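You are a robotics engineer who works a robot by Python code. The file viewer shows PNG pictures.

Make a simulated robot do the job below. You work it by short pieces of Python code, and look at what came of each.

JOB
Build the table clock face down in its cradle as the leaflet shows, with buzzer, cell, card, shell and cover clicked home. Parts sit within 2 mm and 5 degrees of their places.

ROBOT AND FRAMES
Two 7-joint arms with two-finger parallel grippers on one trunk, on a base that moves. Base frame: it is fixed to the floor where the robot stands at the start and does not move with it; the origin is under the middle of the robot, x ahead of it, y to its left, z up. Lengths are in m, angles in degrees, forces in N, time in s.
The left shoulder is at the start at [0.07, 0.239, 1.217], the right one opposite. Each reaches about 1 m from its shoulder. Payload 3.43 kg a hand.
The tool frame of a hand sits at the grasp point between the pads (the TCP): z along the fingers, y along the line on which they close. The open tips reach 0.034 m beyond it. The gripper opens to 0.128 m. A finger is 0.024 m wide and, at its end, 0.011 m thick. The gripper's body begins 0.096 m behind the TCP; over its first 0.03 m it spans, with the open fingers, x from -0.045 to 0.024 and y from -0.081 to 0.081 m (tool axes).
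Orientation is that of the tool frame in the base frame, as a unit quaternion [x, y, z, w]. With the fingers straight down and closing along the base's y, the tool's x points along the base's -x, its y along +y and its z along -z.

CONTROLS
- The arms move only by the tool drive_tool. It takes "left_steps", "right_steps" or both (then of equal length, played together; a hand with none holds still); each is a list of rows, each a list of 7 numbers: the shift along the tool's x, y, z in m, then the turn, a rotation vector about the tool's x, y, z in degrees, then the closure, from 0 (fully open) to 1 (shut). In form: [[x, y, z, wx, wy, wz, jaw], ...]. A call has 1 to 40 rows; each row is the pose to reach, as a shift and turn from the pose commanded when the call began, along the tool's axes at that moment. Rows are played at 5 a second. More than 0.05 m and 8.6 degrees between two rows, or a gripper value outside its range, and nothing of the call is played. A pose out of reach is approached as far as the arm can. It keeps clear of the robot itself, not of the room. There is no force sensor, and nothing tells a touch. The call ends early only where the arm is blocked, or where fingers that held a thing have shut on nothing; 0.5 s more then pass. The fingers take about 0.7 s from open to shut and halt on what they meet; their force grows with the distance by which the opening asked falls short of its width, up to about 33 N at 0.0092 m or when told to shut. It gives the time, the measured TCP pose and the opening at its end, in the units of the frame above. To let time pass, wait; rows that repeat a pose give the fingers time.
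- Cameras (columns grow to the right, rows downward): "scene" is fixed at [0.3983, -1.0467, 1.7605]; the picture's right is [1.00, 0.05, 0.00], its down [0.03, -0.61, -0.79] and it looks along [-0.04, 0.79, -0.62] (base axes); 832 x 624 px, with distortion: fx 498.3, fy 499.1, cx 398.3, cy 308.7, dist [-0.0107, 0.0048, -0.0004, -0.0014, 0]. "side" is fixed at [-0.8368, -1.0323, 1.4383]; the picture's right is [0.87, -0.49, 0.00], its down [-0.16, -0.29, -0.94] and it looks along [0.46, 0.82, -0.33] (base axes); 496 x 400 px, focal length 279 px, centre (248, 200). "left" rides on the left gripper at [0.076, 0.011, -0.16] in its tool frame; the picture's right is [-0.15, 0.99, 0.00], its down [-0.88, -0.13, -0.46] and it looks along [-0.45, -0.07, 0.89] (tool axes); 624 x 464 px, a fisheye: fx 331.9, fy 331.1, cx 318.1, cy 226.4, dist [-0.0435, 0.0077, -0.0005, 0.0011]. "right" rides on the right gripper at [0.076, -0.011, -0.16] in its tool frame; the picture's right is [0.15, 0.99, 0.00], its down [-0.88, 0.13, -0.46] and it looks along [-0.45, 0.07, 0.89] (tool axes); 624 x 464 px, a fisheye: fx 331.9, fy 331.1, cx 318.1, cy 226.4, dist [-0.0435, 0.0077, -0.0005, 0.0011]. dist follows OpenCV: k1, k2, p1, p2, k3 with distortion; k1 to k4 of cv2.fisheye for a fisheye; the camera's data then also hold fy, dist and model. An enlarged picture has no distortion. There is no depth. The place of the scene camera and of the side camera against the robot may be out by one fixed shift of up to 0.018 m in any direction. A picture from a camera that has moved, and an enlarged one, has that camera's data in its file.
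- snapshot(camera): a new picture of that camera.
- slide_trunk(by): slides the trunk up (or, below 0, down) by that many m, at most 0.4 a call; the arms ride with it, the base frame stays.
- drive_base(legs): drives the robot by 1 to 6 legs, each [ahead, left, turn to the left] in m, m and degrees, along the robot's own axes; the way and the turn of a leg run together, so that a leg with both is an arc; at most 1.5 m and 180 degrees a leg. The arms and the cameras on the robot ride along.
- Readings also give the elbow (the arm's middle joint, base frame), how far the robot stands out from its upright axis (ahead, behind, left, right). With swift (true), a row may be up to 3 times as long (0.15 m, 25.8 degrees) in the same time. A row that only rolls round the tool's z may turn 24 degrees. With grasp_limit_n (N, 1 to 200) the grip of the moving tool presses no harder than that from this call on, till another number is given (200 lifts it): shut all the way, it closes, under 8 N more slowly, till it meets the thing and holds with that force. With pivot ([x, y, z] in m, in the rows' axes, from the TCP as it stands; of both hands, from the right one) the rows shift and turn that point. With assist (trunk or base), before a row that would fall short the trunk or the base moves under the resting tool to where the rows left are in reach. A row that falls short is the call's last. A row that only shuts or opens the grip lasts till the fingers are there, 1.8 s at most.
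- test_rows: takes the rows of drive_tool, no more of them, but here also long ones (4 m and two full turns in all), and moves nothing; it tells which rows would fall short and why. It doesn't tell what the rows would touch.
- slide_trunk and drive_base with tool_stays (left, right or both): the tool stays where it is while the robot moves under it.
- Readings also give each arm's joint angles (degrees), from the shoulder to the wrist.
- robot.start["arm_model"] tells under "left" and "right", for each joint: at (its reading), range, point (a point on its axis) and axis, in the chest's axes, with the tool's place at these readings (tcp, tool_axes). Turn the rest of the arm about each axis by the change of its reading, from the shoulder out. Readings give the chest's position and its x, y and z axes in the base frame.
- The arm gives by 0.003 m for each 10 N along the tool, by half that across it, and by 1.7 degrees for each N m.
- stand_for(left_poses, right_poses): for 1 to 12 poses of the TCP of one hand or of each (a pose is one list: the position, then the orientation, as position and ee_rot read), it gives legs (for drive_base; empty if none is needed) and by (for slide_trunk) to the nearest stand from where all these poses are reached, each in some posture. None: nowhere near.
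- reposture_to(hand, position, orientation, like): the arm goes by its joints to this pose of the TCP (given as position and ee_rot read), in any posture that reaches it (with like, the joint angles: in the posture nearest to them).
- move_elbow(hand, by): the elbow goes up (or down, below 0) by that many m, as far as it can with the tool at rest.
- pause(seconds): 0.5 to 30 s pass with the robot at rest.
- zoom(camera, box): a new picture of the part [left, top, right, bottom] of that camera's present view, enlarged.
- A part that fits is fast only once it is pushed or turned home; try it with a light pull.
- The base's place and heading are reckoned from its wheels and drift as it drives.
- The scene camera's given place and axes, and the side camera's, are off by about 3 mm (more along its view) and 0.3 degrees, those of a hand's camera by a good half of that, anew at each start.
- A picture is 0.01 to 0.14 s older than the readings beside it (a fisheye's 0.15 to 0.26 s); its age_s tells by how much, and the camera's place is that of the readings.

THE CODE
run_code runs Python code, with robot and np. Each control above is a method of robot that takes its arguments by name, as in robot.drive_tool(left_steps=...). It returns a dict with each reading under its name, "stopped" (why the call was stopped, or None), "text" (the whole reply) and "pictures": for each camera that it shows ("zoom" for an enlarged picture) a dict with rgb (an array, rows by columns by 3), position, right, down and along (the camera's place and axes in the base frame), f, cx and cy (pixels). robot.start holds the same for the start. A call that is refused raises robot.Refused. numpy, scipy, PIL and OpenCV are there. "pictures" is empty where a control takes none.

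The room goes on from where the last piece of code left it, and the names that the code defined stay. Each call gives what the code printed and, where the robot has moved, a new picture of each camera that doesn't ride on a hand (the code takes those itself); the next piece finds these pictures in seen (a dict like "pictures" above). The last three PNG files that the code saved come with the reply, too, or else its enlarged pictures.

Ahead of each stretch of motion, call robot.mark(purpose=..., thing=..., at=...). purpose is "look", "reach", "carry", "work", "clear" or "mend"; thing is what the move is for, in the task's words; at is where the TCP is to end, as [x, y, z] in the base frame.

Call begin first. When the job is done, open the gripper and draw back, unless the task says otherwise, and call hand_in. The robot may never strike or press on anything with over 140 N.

Request:
begin()

```text
The code runs in /workdir/runs/start0.
time: 0.0
left_position: [0.6974, 0.2297, 1.0603]
left_ee_rot: [0.0, 1.0, 0.0, -0.001]
left_gripper_width: 0.128
left_joint angles: [91.7, 33.7, -79.8, 81.1, -90.5, 101.1, -132.5]
left_elbow: [0.4432, 0.4513, 1.2349]
right_position: [0.5363, -0.2746, 1.0547]
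right_ee_rot: [0.0, 1.0, 0.0, -0.001]
right_gripper_width: 0.128
right_joint angles: [101.5, 52.6, -92.7, 115.8, -81.1, 92.7, -116.7]
right_elbow: [0.3502, -0.5605, 1.2736]
trunk travel left (down, up): [-0.697, 0.243]
robot x, y, heading: [-0.0, -0.0009, 0.1]
stands out: [0.752, 0.299, 0.53, 0.632]
chest position: [0.0055, 0.0003, 1.2178]
chest axes: [[1.0, 0.0, -0.0044], [0.0, 1.0, 0.0004], [0.0044, -0.0004, 1.0]]
at 0 s; pictures: scene, side
```

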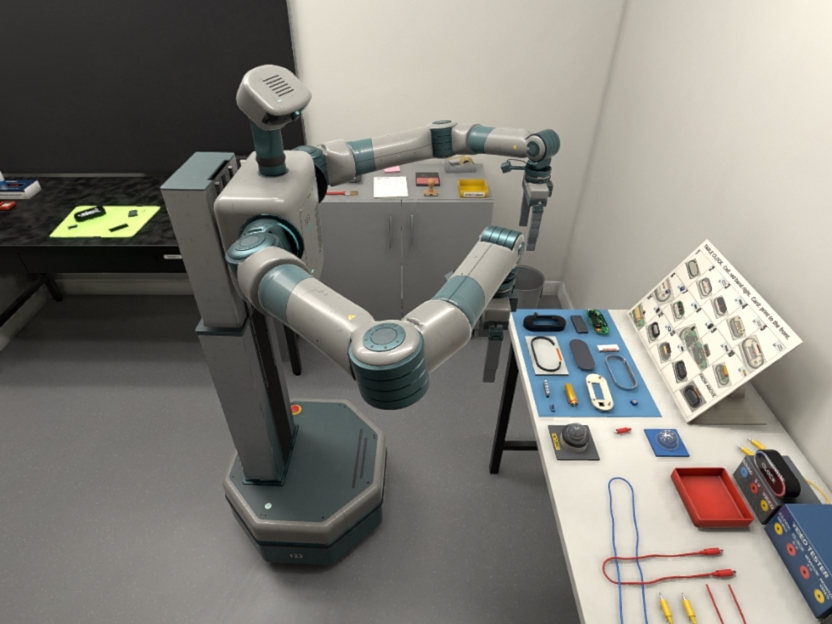

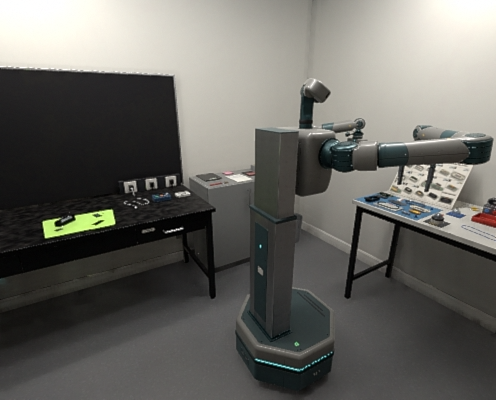

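```python
from PIL import Image
import cv2
def save(p,name):
    Image.fromarray(p['rgb'] if isinstance(p,dict) else p).save(name)
r=robot.zoom(camera='scene',box=[620,230,810,430]); save(r['pictures']['zoom'],'leaf.png'); print(r['text']); print(r['pictures']['zoom']['rgb'].shape)
r=robot.zoom(camera='scene',box=[505,295,675,425]); save(r['pictures']['zoom'],'mat.png'); zmat=r['pictures']['zoom']
print({k:v for k,v in zmat.items() if k!='rgb'})
print(robot.start.keys())
print(robot.start['arm_model'])
```

```text
3.12 times; it has an f, cx and cy of its own
(627, 832, 3)
{'position': array([ 0.3983, -1.0467,  1.7605]), 'right': array([0.9985, 0.0541, 0.    ]), 'down': array([ 0.0333, -0.6149, -0.7879]), 'along': array([-0.0426,  0.7868, -0.6158]), 'f': 2395.6, 'cx': -509.9, 'cy': 65.7, 'age_s': 0.049}
dict_keys(['stopped', 'text', 'time', 'left_position', 'left_ee_rot', 'left_gripper_width', 'left_joint angles', 'left_elbow', 'right_position', 'right_ee_rot', 'right_gripper_width', 'right_joint angles', 'right_elbow', 'trunk travel left (down, up)', 'robot x, y, heading', 'stands out', 'chest position', 'chest axes', 'pictures', 'arm_model'])
{'left': {'at': [91.67, 33.73, -79.79, 81.08, -90.49, 101.1, -132.54], 'range': [[-66.0, 170.0], [-23.0, 147.0], [-147.0, 147.0], [2.0, 144.0], [-164.0, 164.0], [-115.0, 115.0], [-172.0, 172.0]], 'point': [[0.0646, 0.1638, 0.0006], [0.0646, 0.2399, 0.0006], [0.1714, 0.3113, 0.0041], [0.4383, 0.4511, 0.0188], [0.5337, 0.3953, 0.04], [0.6854, 0.23, 0.0853], [0.6858, 0.23, 0.0303]], 'axis': [[0.0, -1.0, 0.0004], [-0.0335, 0.0004, 0.9994], [-0.8312, -0.5553, -0.0277], [0.1314, -0.1478, -0.9803], [-0.6626, 0.7224, -0.1977], [0.7362, 0.6768, 0.0053], [-0.0075, 0.0003, 1.0]], 'slides': [False, False, False, False, False, False, False],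 'tcp': [0.6872, 0.2299, -0.1507], 'tool_axes': [[-1.0, -0.0008, -0.0075], [-0.0008, 1.0, -0.0003], [0.0075, -0.0003, -1.0]]}, 'right': {'at': [101.47, 52.62, -92.7, 115.82, -81.13, 92.66, -116.74], 'range': [[-66.0, 170.0], [-23.0, 147.0], [-147.0, 147.0], [2.0, 144.0], [-164.0, 164.0], [-115.0, 115.0], [-172.0, 172.0]], 'point': [[0.0646, -0.1628, 0.0007], [0.0646, -0.239, 0.0007], [0.141, -0.3411, 0.0166], [0.3449, -0.5596, 0.0575], [0.422, -0.4782, 0.0681], [0.5248, -0.2741, 0.0794], [0.5253, -0.2741, 0.0244]], 'axis': [[0.0, -1.0, 0.0004], [0.2031, -0.0004, -0.9791], [0.5944, -0.7946, 0.1236], [-0.1662, 0.029, 0.9857], [0.4493, 0.892, 0.0495], [-0.8929, 0.4502, -0.0073], [0.0079, -0.0005, -1.0]], 'slides': [False, False, False, False, False, False, False], 'tcp': [0.5267, -0.2742, -0.1566], 'tool_axes': [[-1.0, 0.0002, -0.0079], [0.0002, 1.0, -0.0005], [0.0079, -0.0005, -1.0]]}}
at 0 s; pictures: leaf.png, mat.png
```

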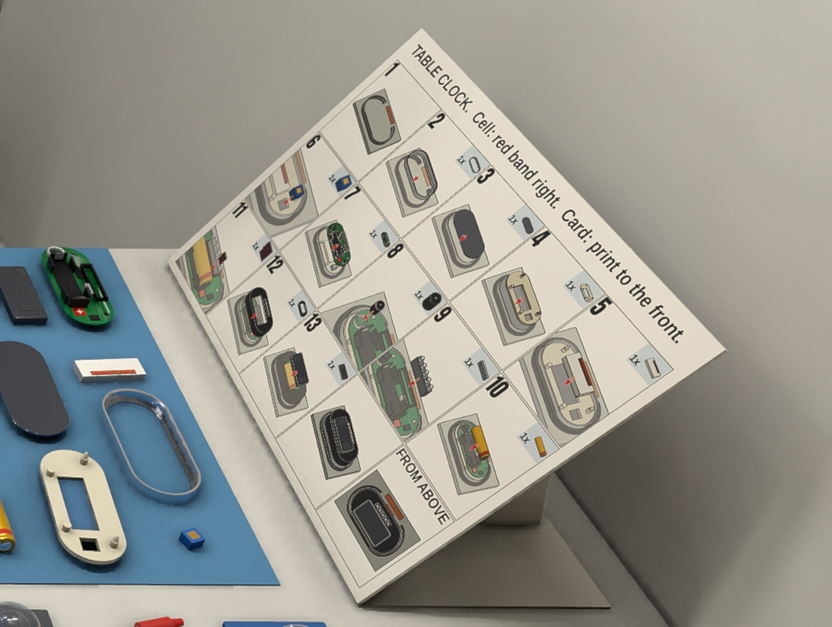

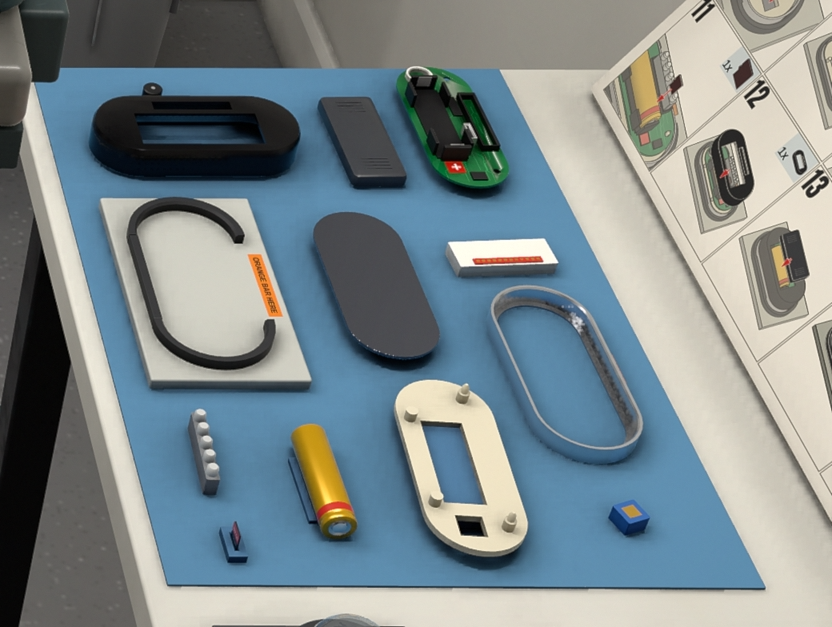

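```python
L0=robot.snapshot(camera='left')['pictures']['left']; R0=robot.snapshot(camera='right')['pictures']['right']
save(L0,'l.png'); save(R0,'r.png')
print({k:v for k,v in L0.items() if k!='rgb'})
print({k:v for k,v in R0.items() if k!='rgb'})
S0=robot.snapshot(camera='scene')['pictures']['scene']
print({k:v for k,v in S0.items() if k!='rgb'})
```

```text
{'position': array([0.6208, 0.2403, 1.218 ]), 'right': array([1.463e-01, 9.892e-01, 3.000e-04]), 'down': array([ 0.8811, -0.1304,  0.4546]), 'along': array([ 0.4498, -0.0663, -0.8907]), 'f': 331.9, 'cx': 318.1, 'cy': 226.4, 'fy': 331.1, 'dist': array([-0.0435,  0.0077, -0.0005,  0.0011]), 'model': 'fisheye', 'age_s': 0.156}
{'position': array([ 0.4612, -0.2864,  1.2144]), 'right': array([-1.466e-01,  9.892e-01,  3.000e-04]), 'down': array([0.8803, 0.1302, 0.4562]), 'along': array([ 0.4513,  0.0672, -0.8898]), 'f': 331.9, 'cx': 318.1, 'cy': 226.4, 'fy': 331.1, 'dist': array([-0.0435,  0.0077, -0.0005,  0.0011]), 'model': 'fisheye', 'age_s': 0.183}
{'position': array([ 0.3983, -1.0467,  1.7605]), 'right': array([0.9985, 0.0541, 0.    ]), 'down': array([ 0.0333, -0.6149, -0.7879]), 'along': array([-0.0426,  0.7868, -0.6158]), 'f': 498.3, 'cx': 398.3, 'cy': 308.7, 'fy': 499.1, 'dist': array([-0.0107,  0.0048, -0.0004, -0.0014,  0.    ]), 'model': 'radial', 'age_s': 0.049}
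at 0 s; pictures: l.png, r.png
```

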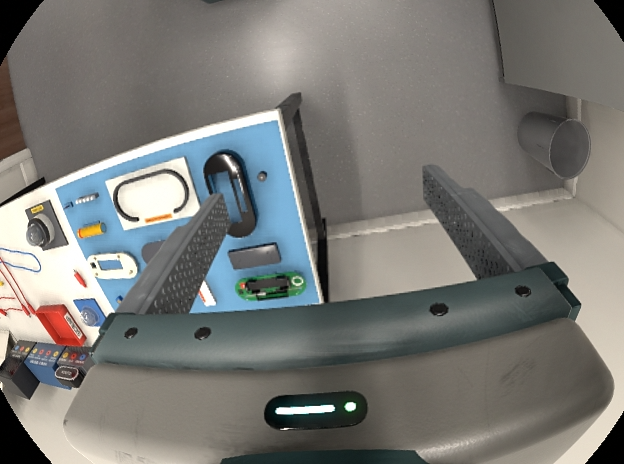

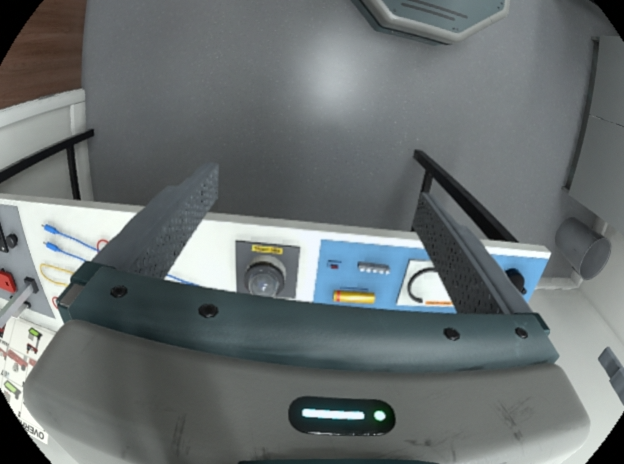

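```python
def cam_ray(p,u,v):
    u=np.atleast_1d(np.array(u,float)); v=np.atleast_1d(np.array(v,float))
    K=np.array([[p['f'],0,p['cx']],[0,p.get('fy',p['f']),p['cy']],[0,0,1.]])
    pts=np.stack([u,v],-1).reshape(-1,1,2)
    m=p.get('model',None)
    if m=='fisheye': n=cv2.fisheye.undistortPoints(pts,K,np.array(p['dist'],float))
    elif m=='radial': n=cv2.undistortPoints(pts,K,np.array(p['dist'],float))
    else: n=np.stack([(u-p['cx'])/p['f'],(v-p['cy'])/p.get('fy',p['f'])],-1)
    n=n.reshape(-1,2)
    d=n[:,0:1]*np.array(p['right'])+n[:,1:2]*np.array(p['down'])+np.array(p['along'])
    return d/np.linalg.norm(d,axis=1,keepdims=True)
def on_plane(p,u,v,z):
    d=cam_ray(p,u,v); o=np.array(p['position'])
    t=(z-o[2])/d[:,2]
    return np.squeeze(o+d*t[:,None])
def proj(p,X):
    X=np.array(X,float); sh=X.shape[:-1]; X=X.reshape(-1,3)-np.array(p['position'])
    x=X@np.array(p['right']); y=X@np.array(p['down']); z=X@np.array(p['along'])
    m=p.get('model',None)
    if m=='fisheye':
        r=np.hypot(x,y); th=np.arctan2(r,z); k=p['dist']
        td=th*(1+k[0]*th**2+k[1]*th**4+k[2]*th**6+k[3]*th**8); a=x/np.maximum(r,1e-12)*td; b=y/np.maximum(r,1e-12)*td
    elif m=='radial':
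        a0=x/z;b0=y/z;k=p['dist'];r2=a0*a0+b0*b0;s=1+k[0]*r2+k[1]*r2*r2+k[4]*r2**3
        a=a0*s+2*k[2]*a0*b0+k[3]*(r2+2*a0*a0); b=b0*s+k[2]*(r2+2*b0*b0)+2*k[3]*a0*b0
    else: a=x/z;b=y/z
    return np.stack([p['f']*a+p['cx'],p.get('fy',p['f'])*b+p['cy']],-1).reshape(sh+(2,))
def tri(obs):
    A=np.zeros((3,3));b=np.zeros(3);L=[]
    for p,u,v in obs:
        d=cam_ray(p,u,v)[0];o=np.array(p['position']);M=np.eye(3)-np.outer(d,d);A+=M;b+=M@o;L.append((M,o))
    X=np.linalg.solve(A,b)
    return X,[float(np.linalg.norm(M@(X-o))) for M,o in L]
def Z(cam,box): return robot.zoom(camera=cam,box=[int(round(b)) for b in box])['pictures']['zoom']
zl=Z('scene',[620,230,810,430])
cor=np.array([[421,29],[725,349],[361,603],[169,260]],float) # TL,TR,BR,BL
rays=cam_ray(zl,cor[:,0],cor[:,1])
# parallelogram depth
M=np.stack([rays[1],-rays[2],rays[3]],1); t=np.linalg.solve(M,rays[0]); t=np.r_[1,t]
P=rays*t[:,None]; print(t, np.linalg.norm(P[1]-P[0]),np.linalg.norm(P[3]-P[0]), (P[1]-P[0])@(P[3]-P[0]))
LP=P*1.5+zl['position']
def leaf_view(u0,v0,u1,v1,W=1200,n=4):
    asp=np.linalg.norm(LP[3]-LP[0])*(v1-v0)/(np.linalg.norm(LP[1]-LP[0])*(u1-u0)); H=int(W*asp)
    uu,vv=np.meshgrid(np.linspace(u0,u1,W),np.linspace(v0,v1,H))
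    X=LP[0]+uu[...,None]*(LP[1]-LP[0])+vv[...,None]*(LP[3]-LP[0])
    q=proj(S0,X[::20,::20]).reshape(-1,2); b=np.r_[q.min(0)-2,q.max(0)+3]
    acc=0
    for i in range(n):
        z=Z('scene',b); m=proj(z,X).astype(np.float32)
        acc=acc+cv2.remap(z['rgb'],m[...,0],m[...,1],cv2.INTER_CUBIC).astype(float)
    return (acc/n).clip(0,255).astype(np.uint8)
save(leaf_view(0,0,1,1,1400),'a.png')
save(leaf_view(0,0.08,0.6,0.7,1400),'b.png')
save(leaf_view(0.4,0.08,1,0.7,1400),'c.png')
```

```text
[1.         0.82163757 0.86478482 1.03535894] 0.2623451145534245 0.18402335437926712 0.0003981754402174486
at 0 s; pictures: a.png, b.png, c.png
```

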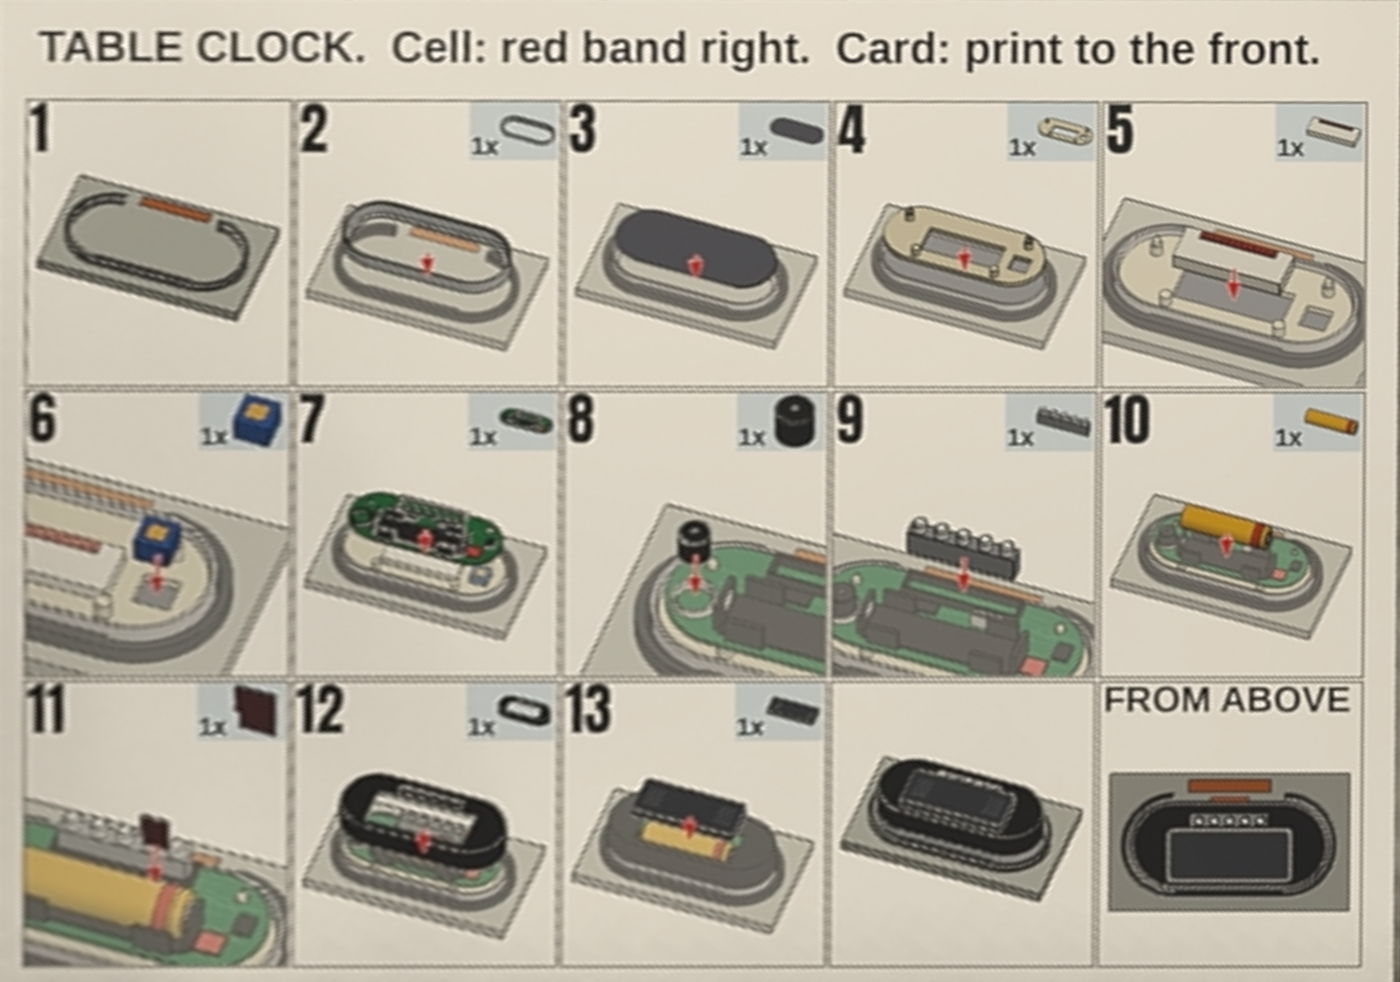

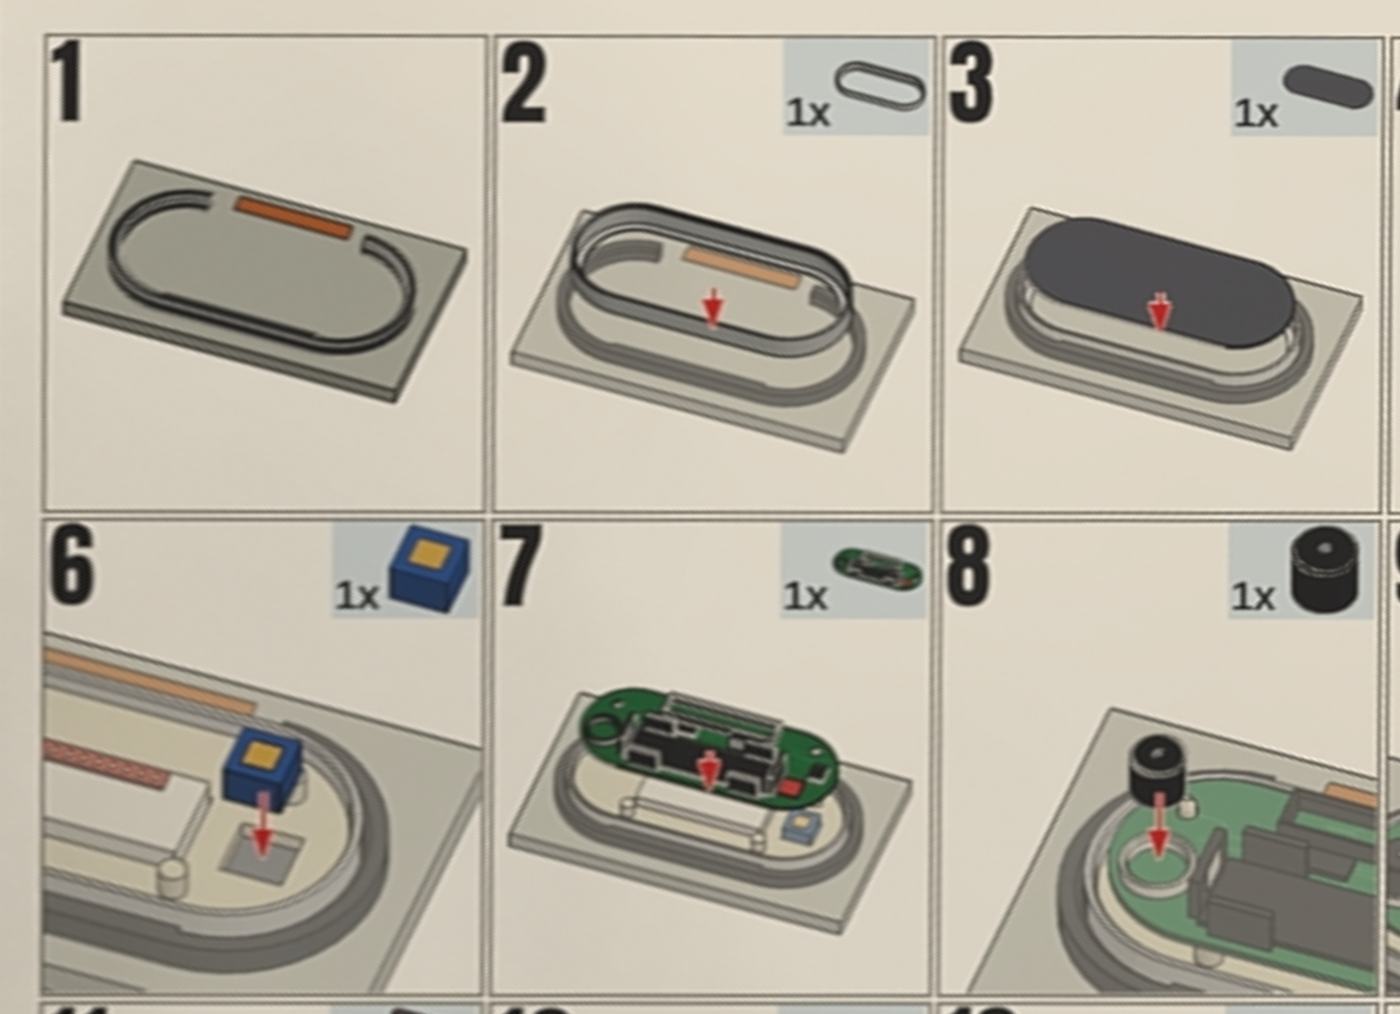

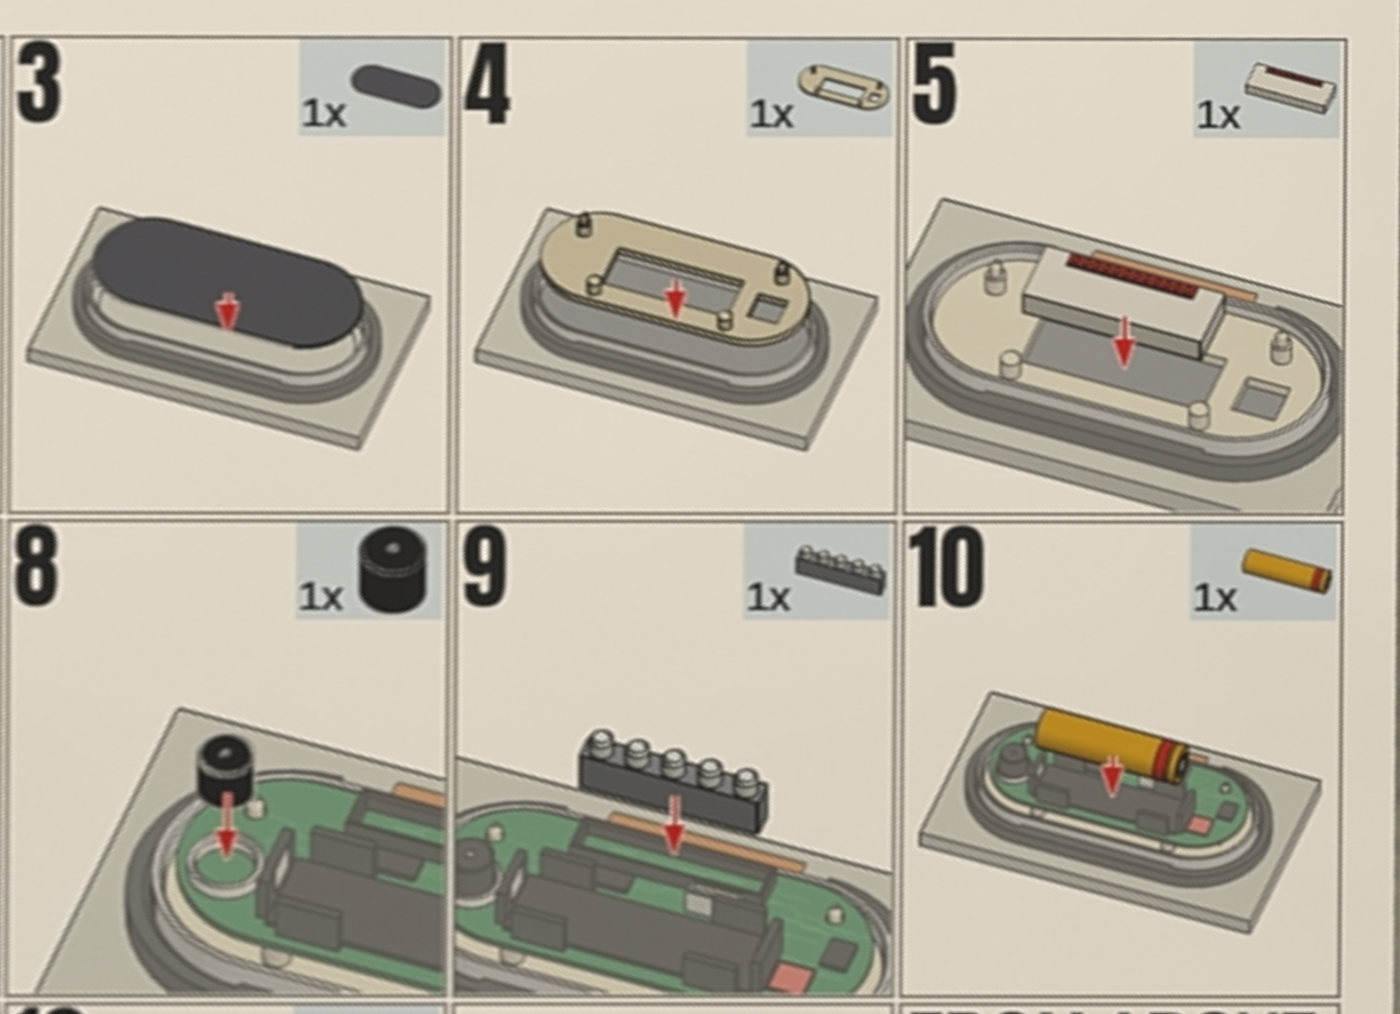

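```python
save(leaf_view(0,0.68,0.42,1,1400,6),'a.png')
save(leaf_view(0.4,0.68,0.8,1,1400,6),'b.png')
save(leaf_view(0.76,0.68,1,1,1100,6),'c.png')
```

```text
at 0 s; pictures: a.png, b.png, c.png
```

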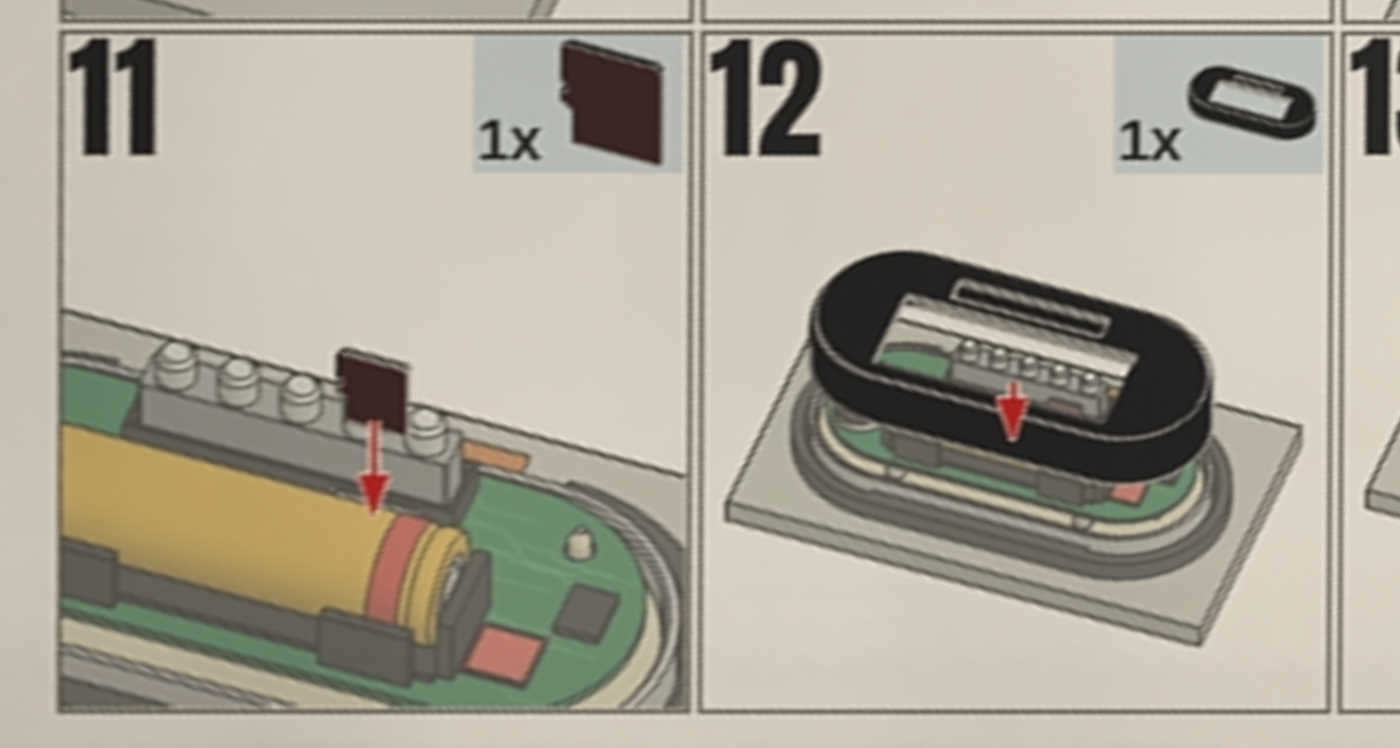

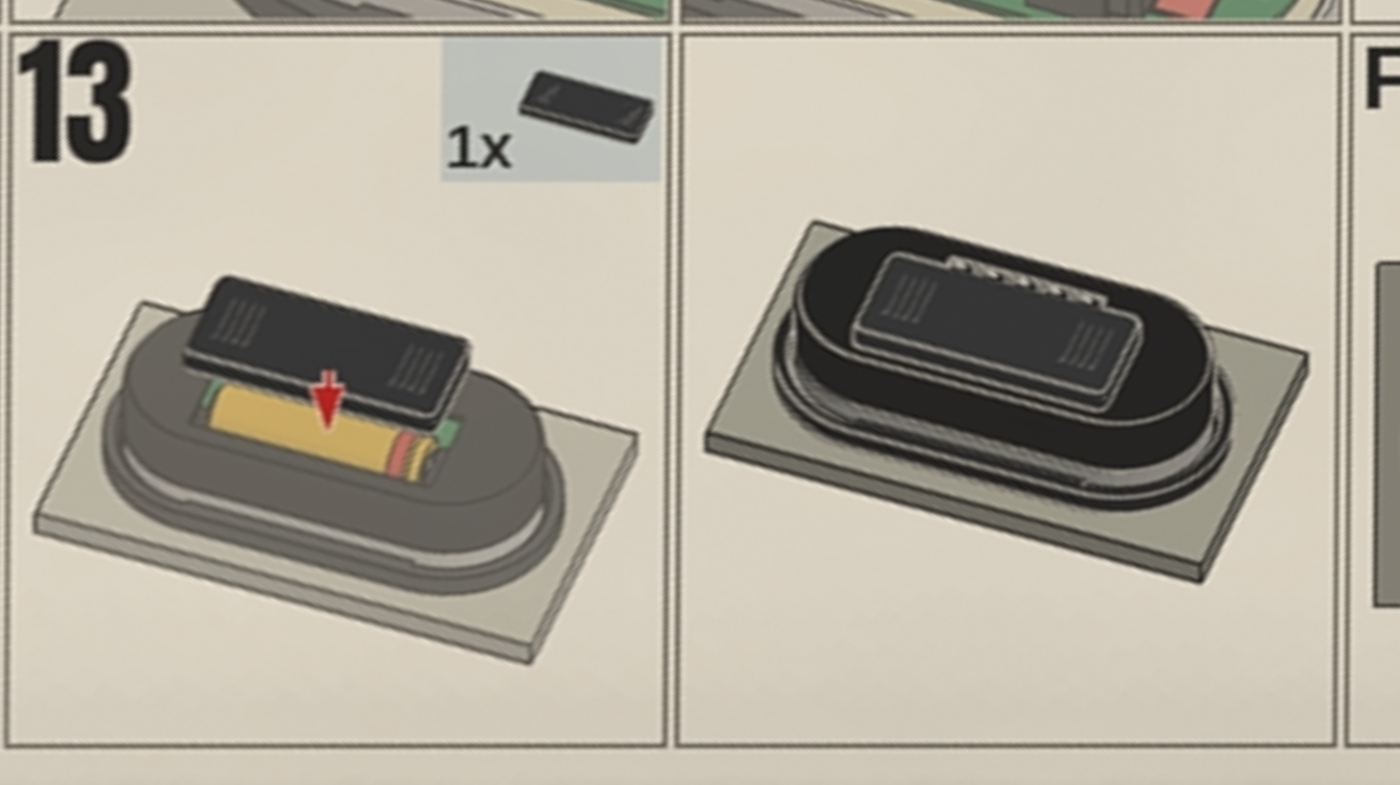

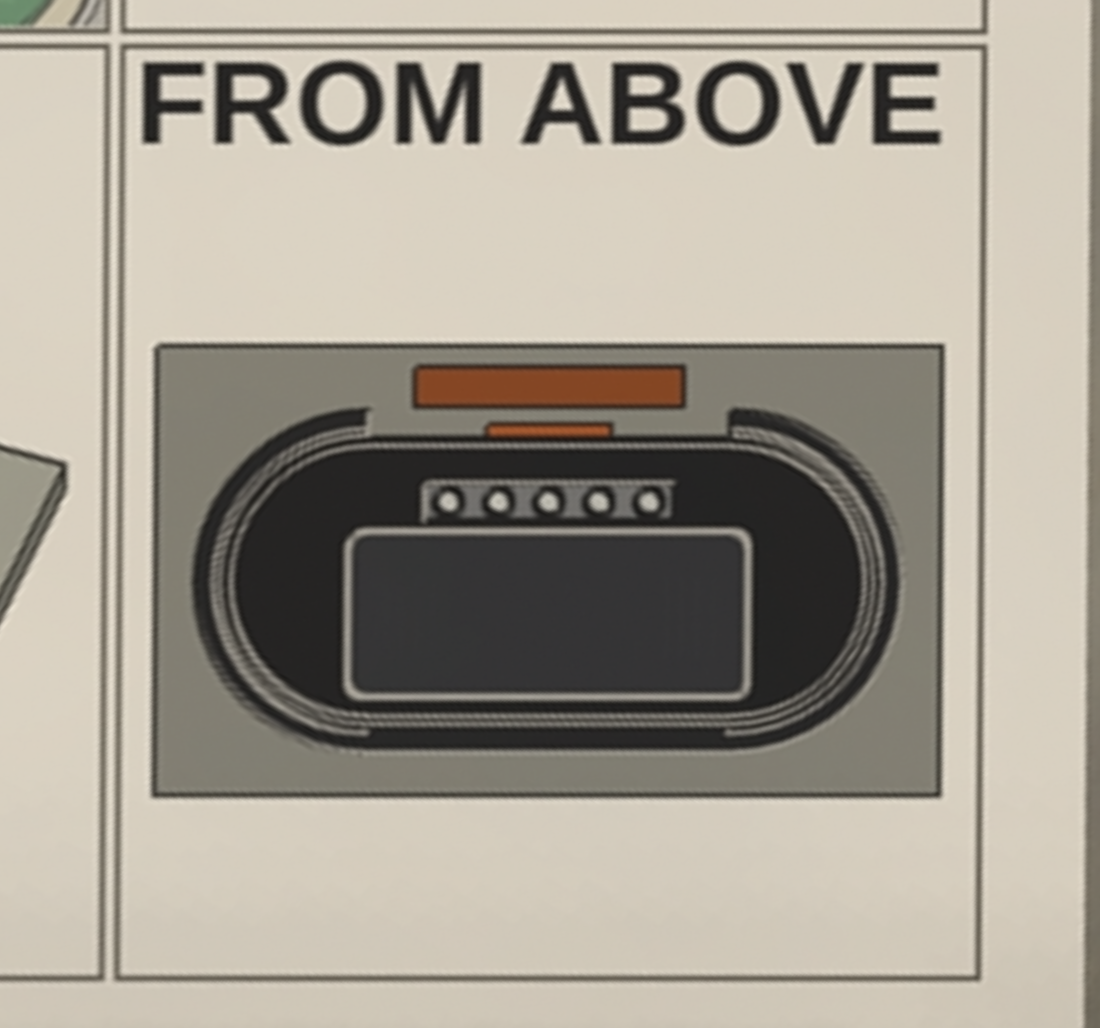

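```python
def Zavg(cam,box,n=4):
    zs=[Z(cam,box) for i in range(n)]
    z=dict(zs[0]); z['rgb']=np.mean([q['rgb'] for q in zs],0).round().astype(np.uint8); return z
sA=Zavg('scene',[515,300,620,378]); sB=Zavg('scene',[535,350,645,425]); sC=Zavg('scene',[580,303,625,340])
def up(p,s=2): 
    im=p['rgb'] if isinstance(p,dict) else p
    return cv2.resize(im,None,fx=s,fy=s,interpolation=cv2.INTER_CUBIC)
save(up(sA),'a.png'); save(up(sB),'b.png'); save(sC,'c.png')
print(sA['f'],sB['f'],sC['f'],sA['rgb'].shape,sC['rgb'].shape)
```

```text
3918.6 3735.5 7499.7 (627, 832, 3) (627, 832, 3)
at 0 s; pictures: a.png, b.png, c.png
```

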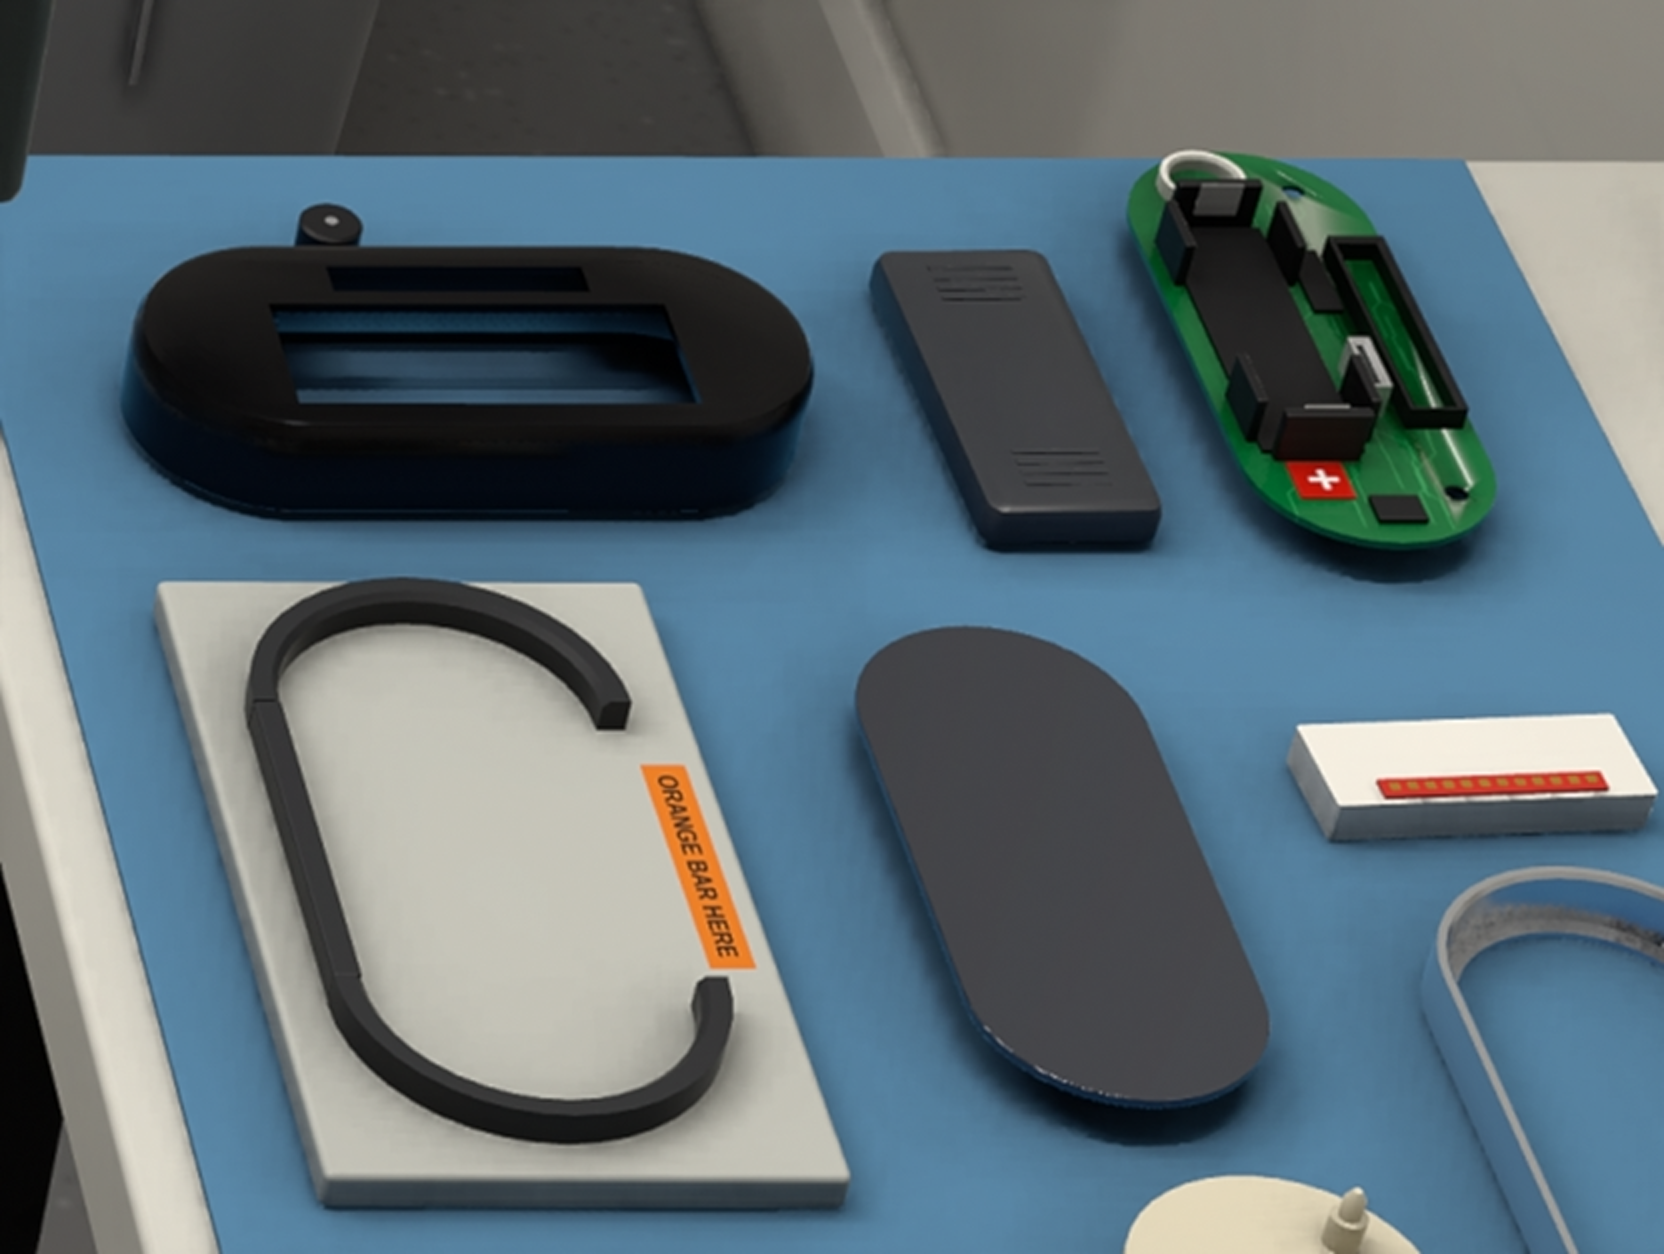

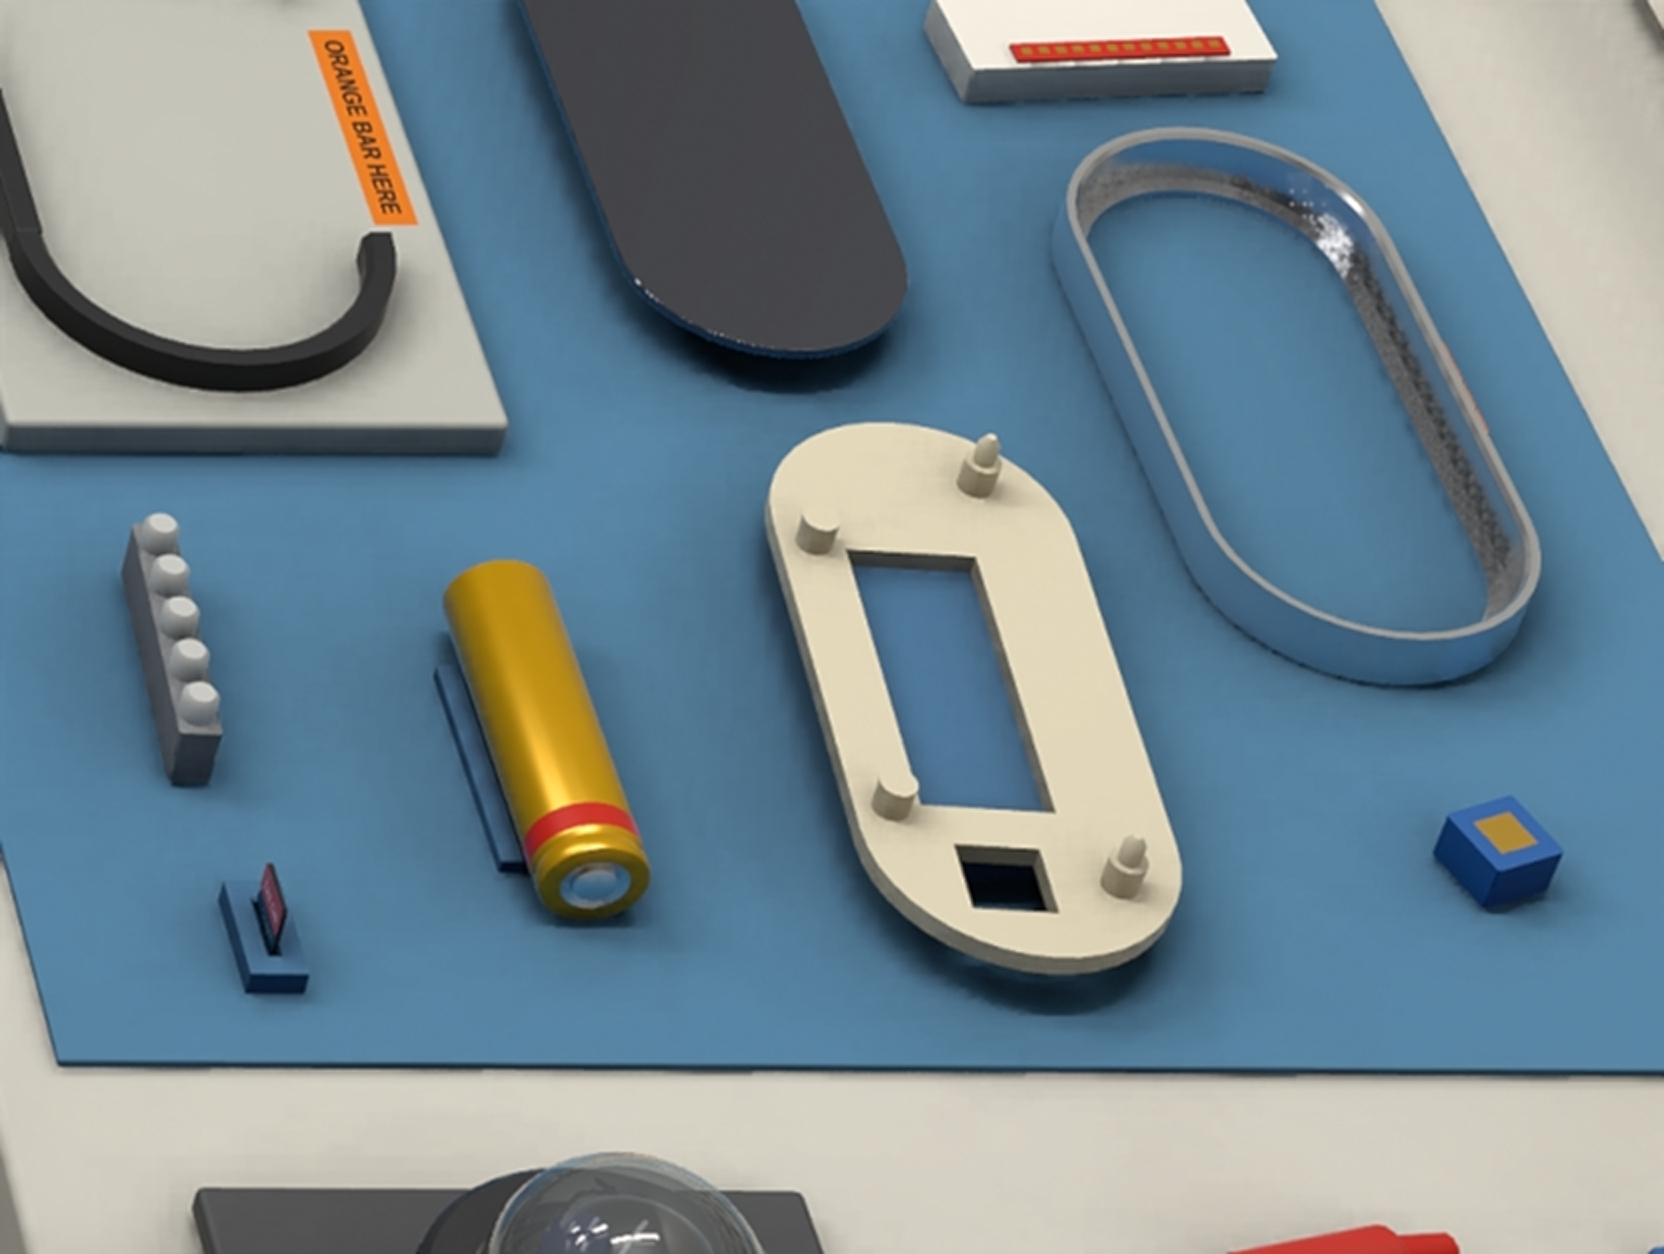

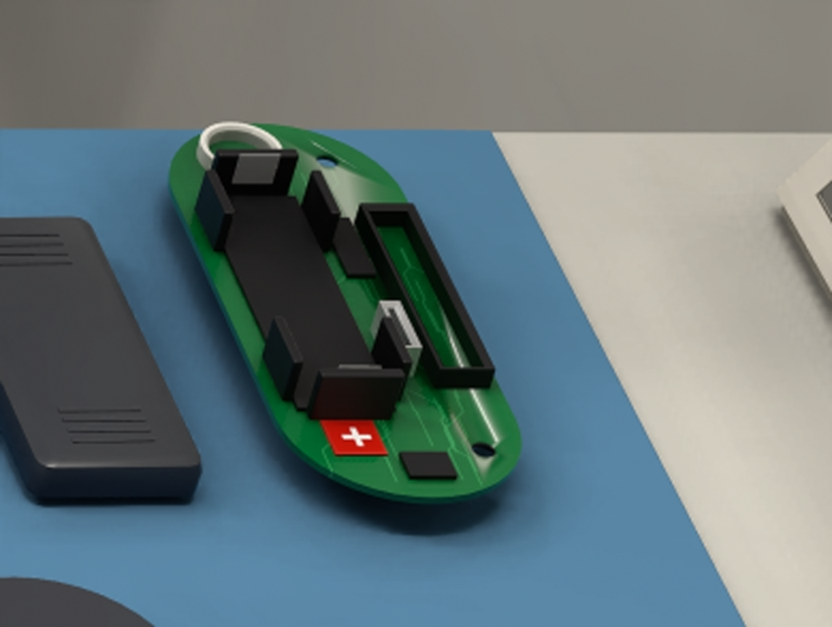

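```python
lA=Zavg('left',[50,110,330,320]); rA=Zavg('right',[300,215,560,325])
rB=Zavg('right',[310,245,400,312])
save(up(lA,2.5),'a.png'); save(up(rA,2.5),'b.png'); save(up(rB,2),'c.png')
for p in (lA,rA,rB): print({k:v for k,v in p.items() if k!='rgb'},p['rgb'].shape)
```

```text
{'position': array([0.6208, 0.2403, 1.218 ]), 'right': array([1.463e-01, 9.892e-01, 3.000e-04]), 'down': array([ 0.8811, -0.1304,  0.4546]), 'along': array([ 0.4498, -0.0663, -0.8907]), 'f': 514.2, 'cx': 604.5, 'cy': 340.4, 'age_s': 0.156} (624, 624, 3)
{'position': array([ 0.4612, -0.2864,  1.2144]), 'right': array([-1.466e-01,  9.892e-01,  3.000e-04]), 'down': array([0.8803, 0.1302, 0.4562]), 'along': array([ 0.4513,  0.0672, -0.8898]), 'f': 609.4, 'cx': 34.1, 'cy': 204.7, 'age_s': 0.183} (624, 624, 3)
{'position': array([ 0.4612, -0.2864,  1.2144]), 'right': array([-1.466e-01,  9.892e-01,  3.000e-04]), 'down': array([0.8803, 0.1302, 0.4562]), 'along': array([ 0.4513,  0.0672, -0.8898]), 'f': 2192.6, 'cx': 54.7, 'cy': -47.7, 'age_s': 0.183} (624, 624, 3)
at 0 s; pictures: a.png, b.png, c.png
```

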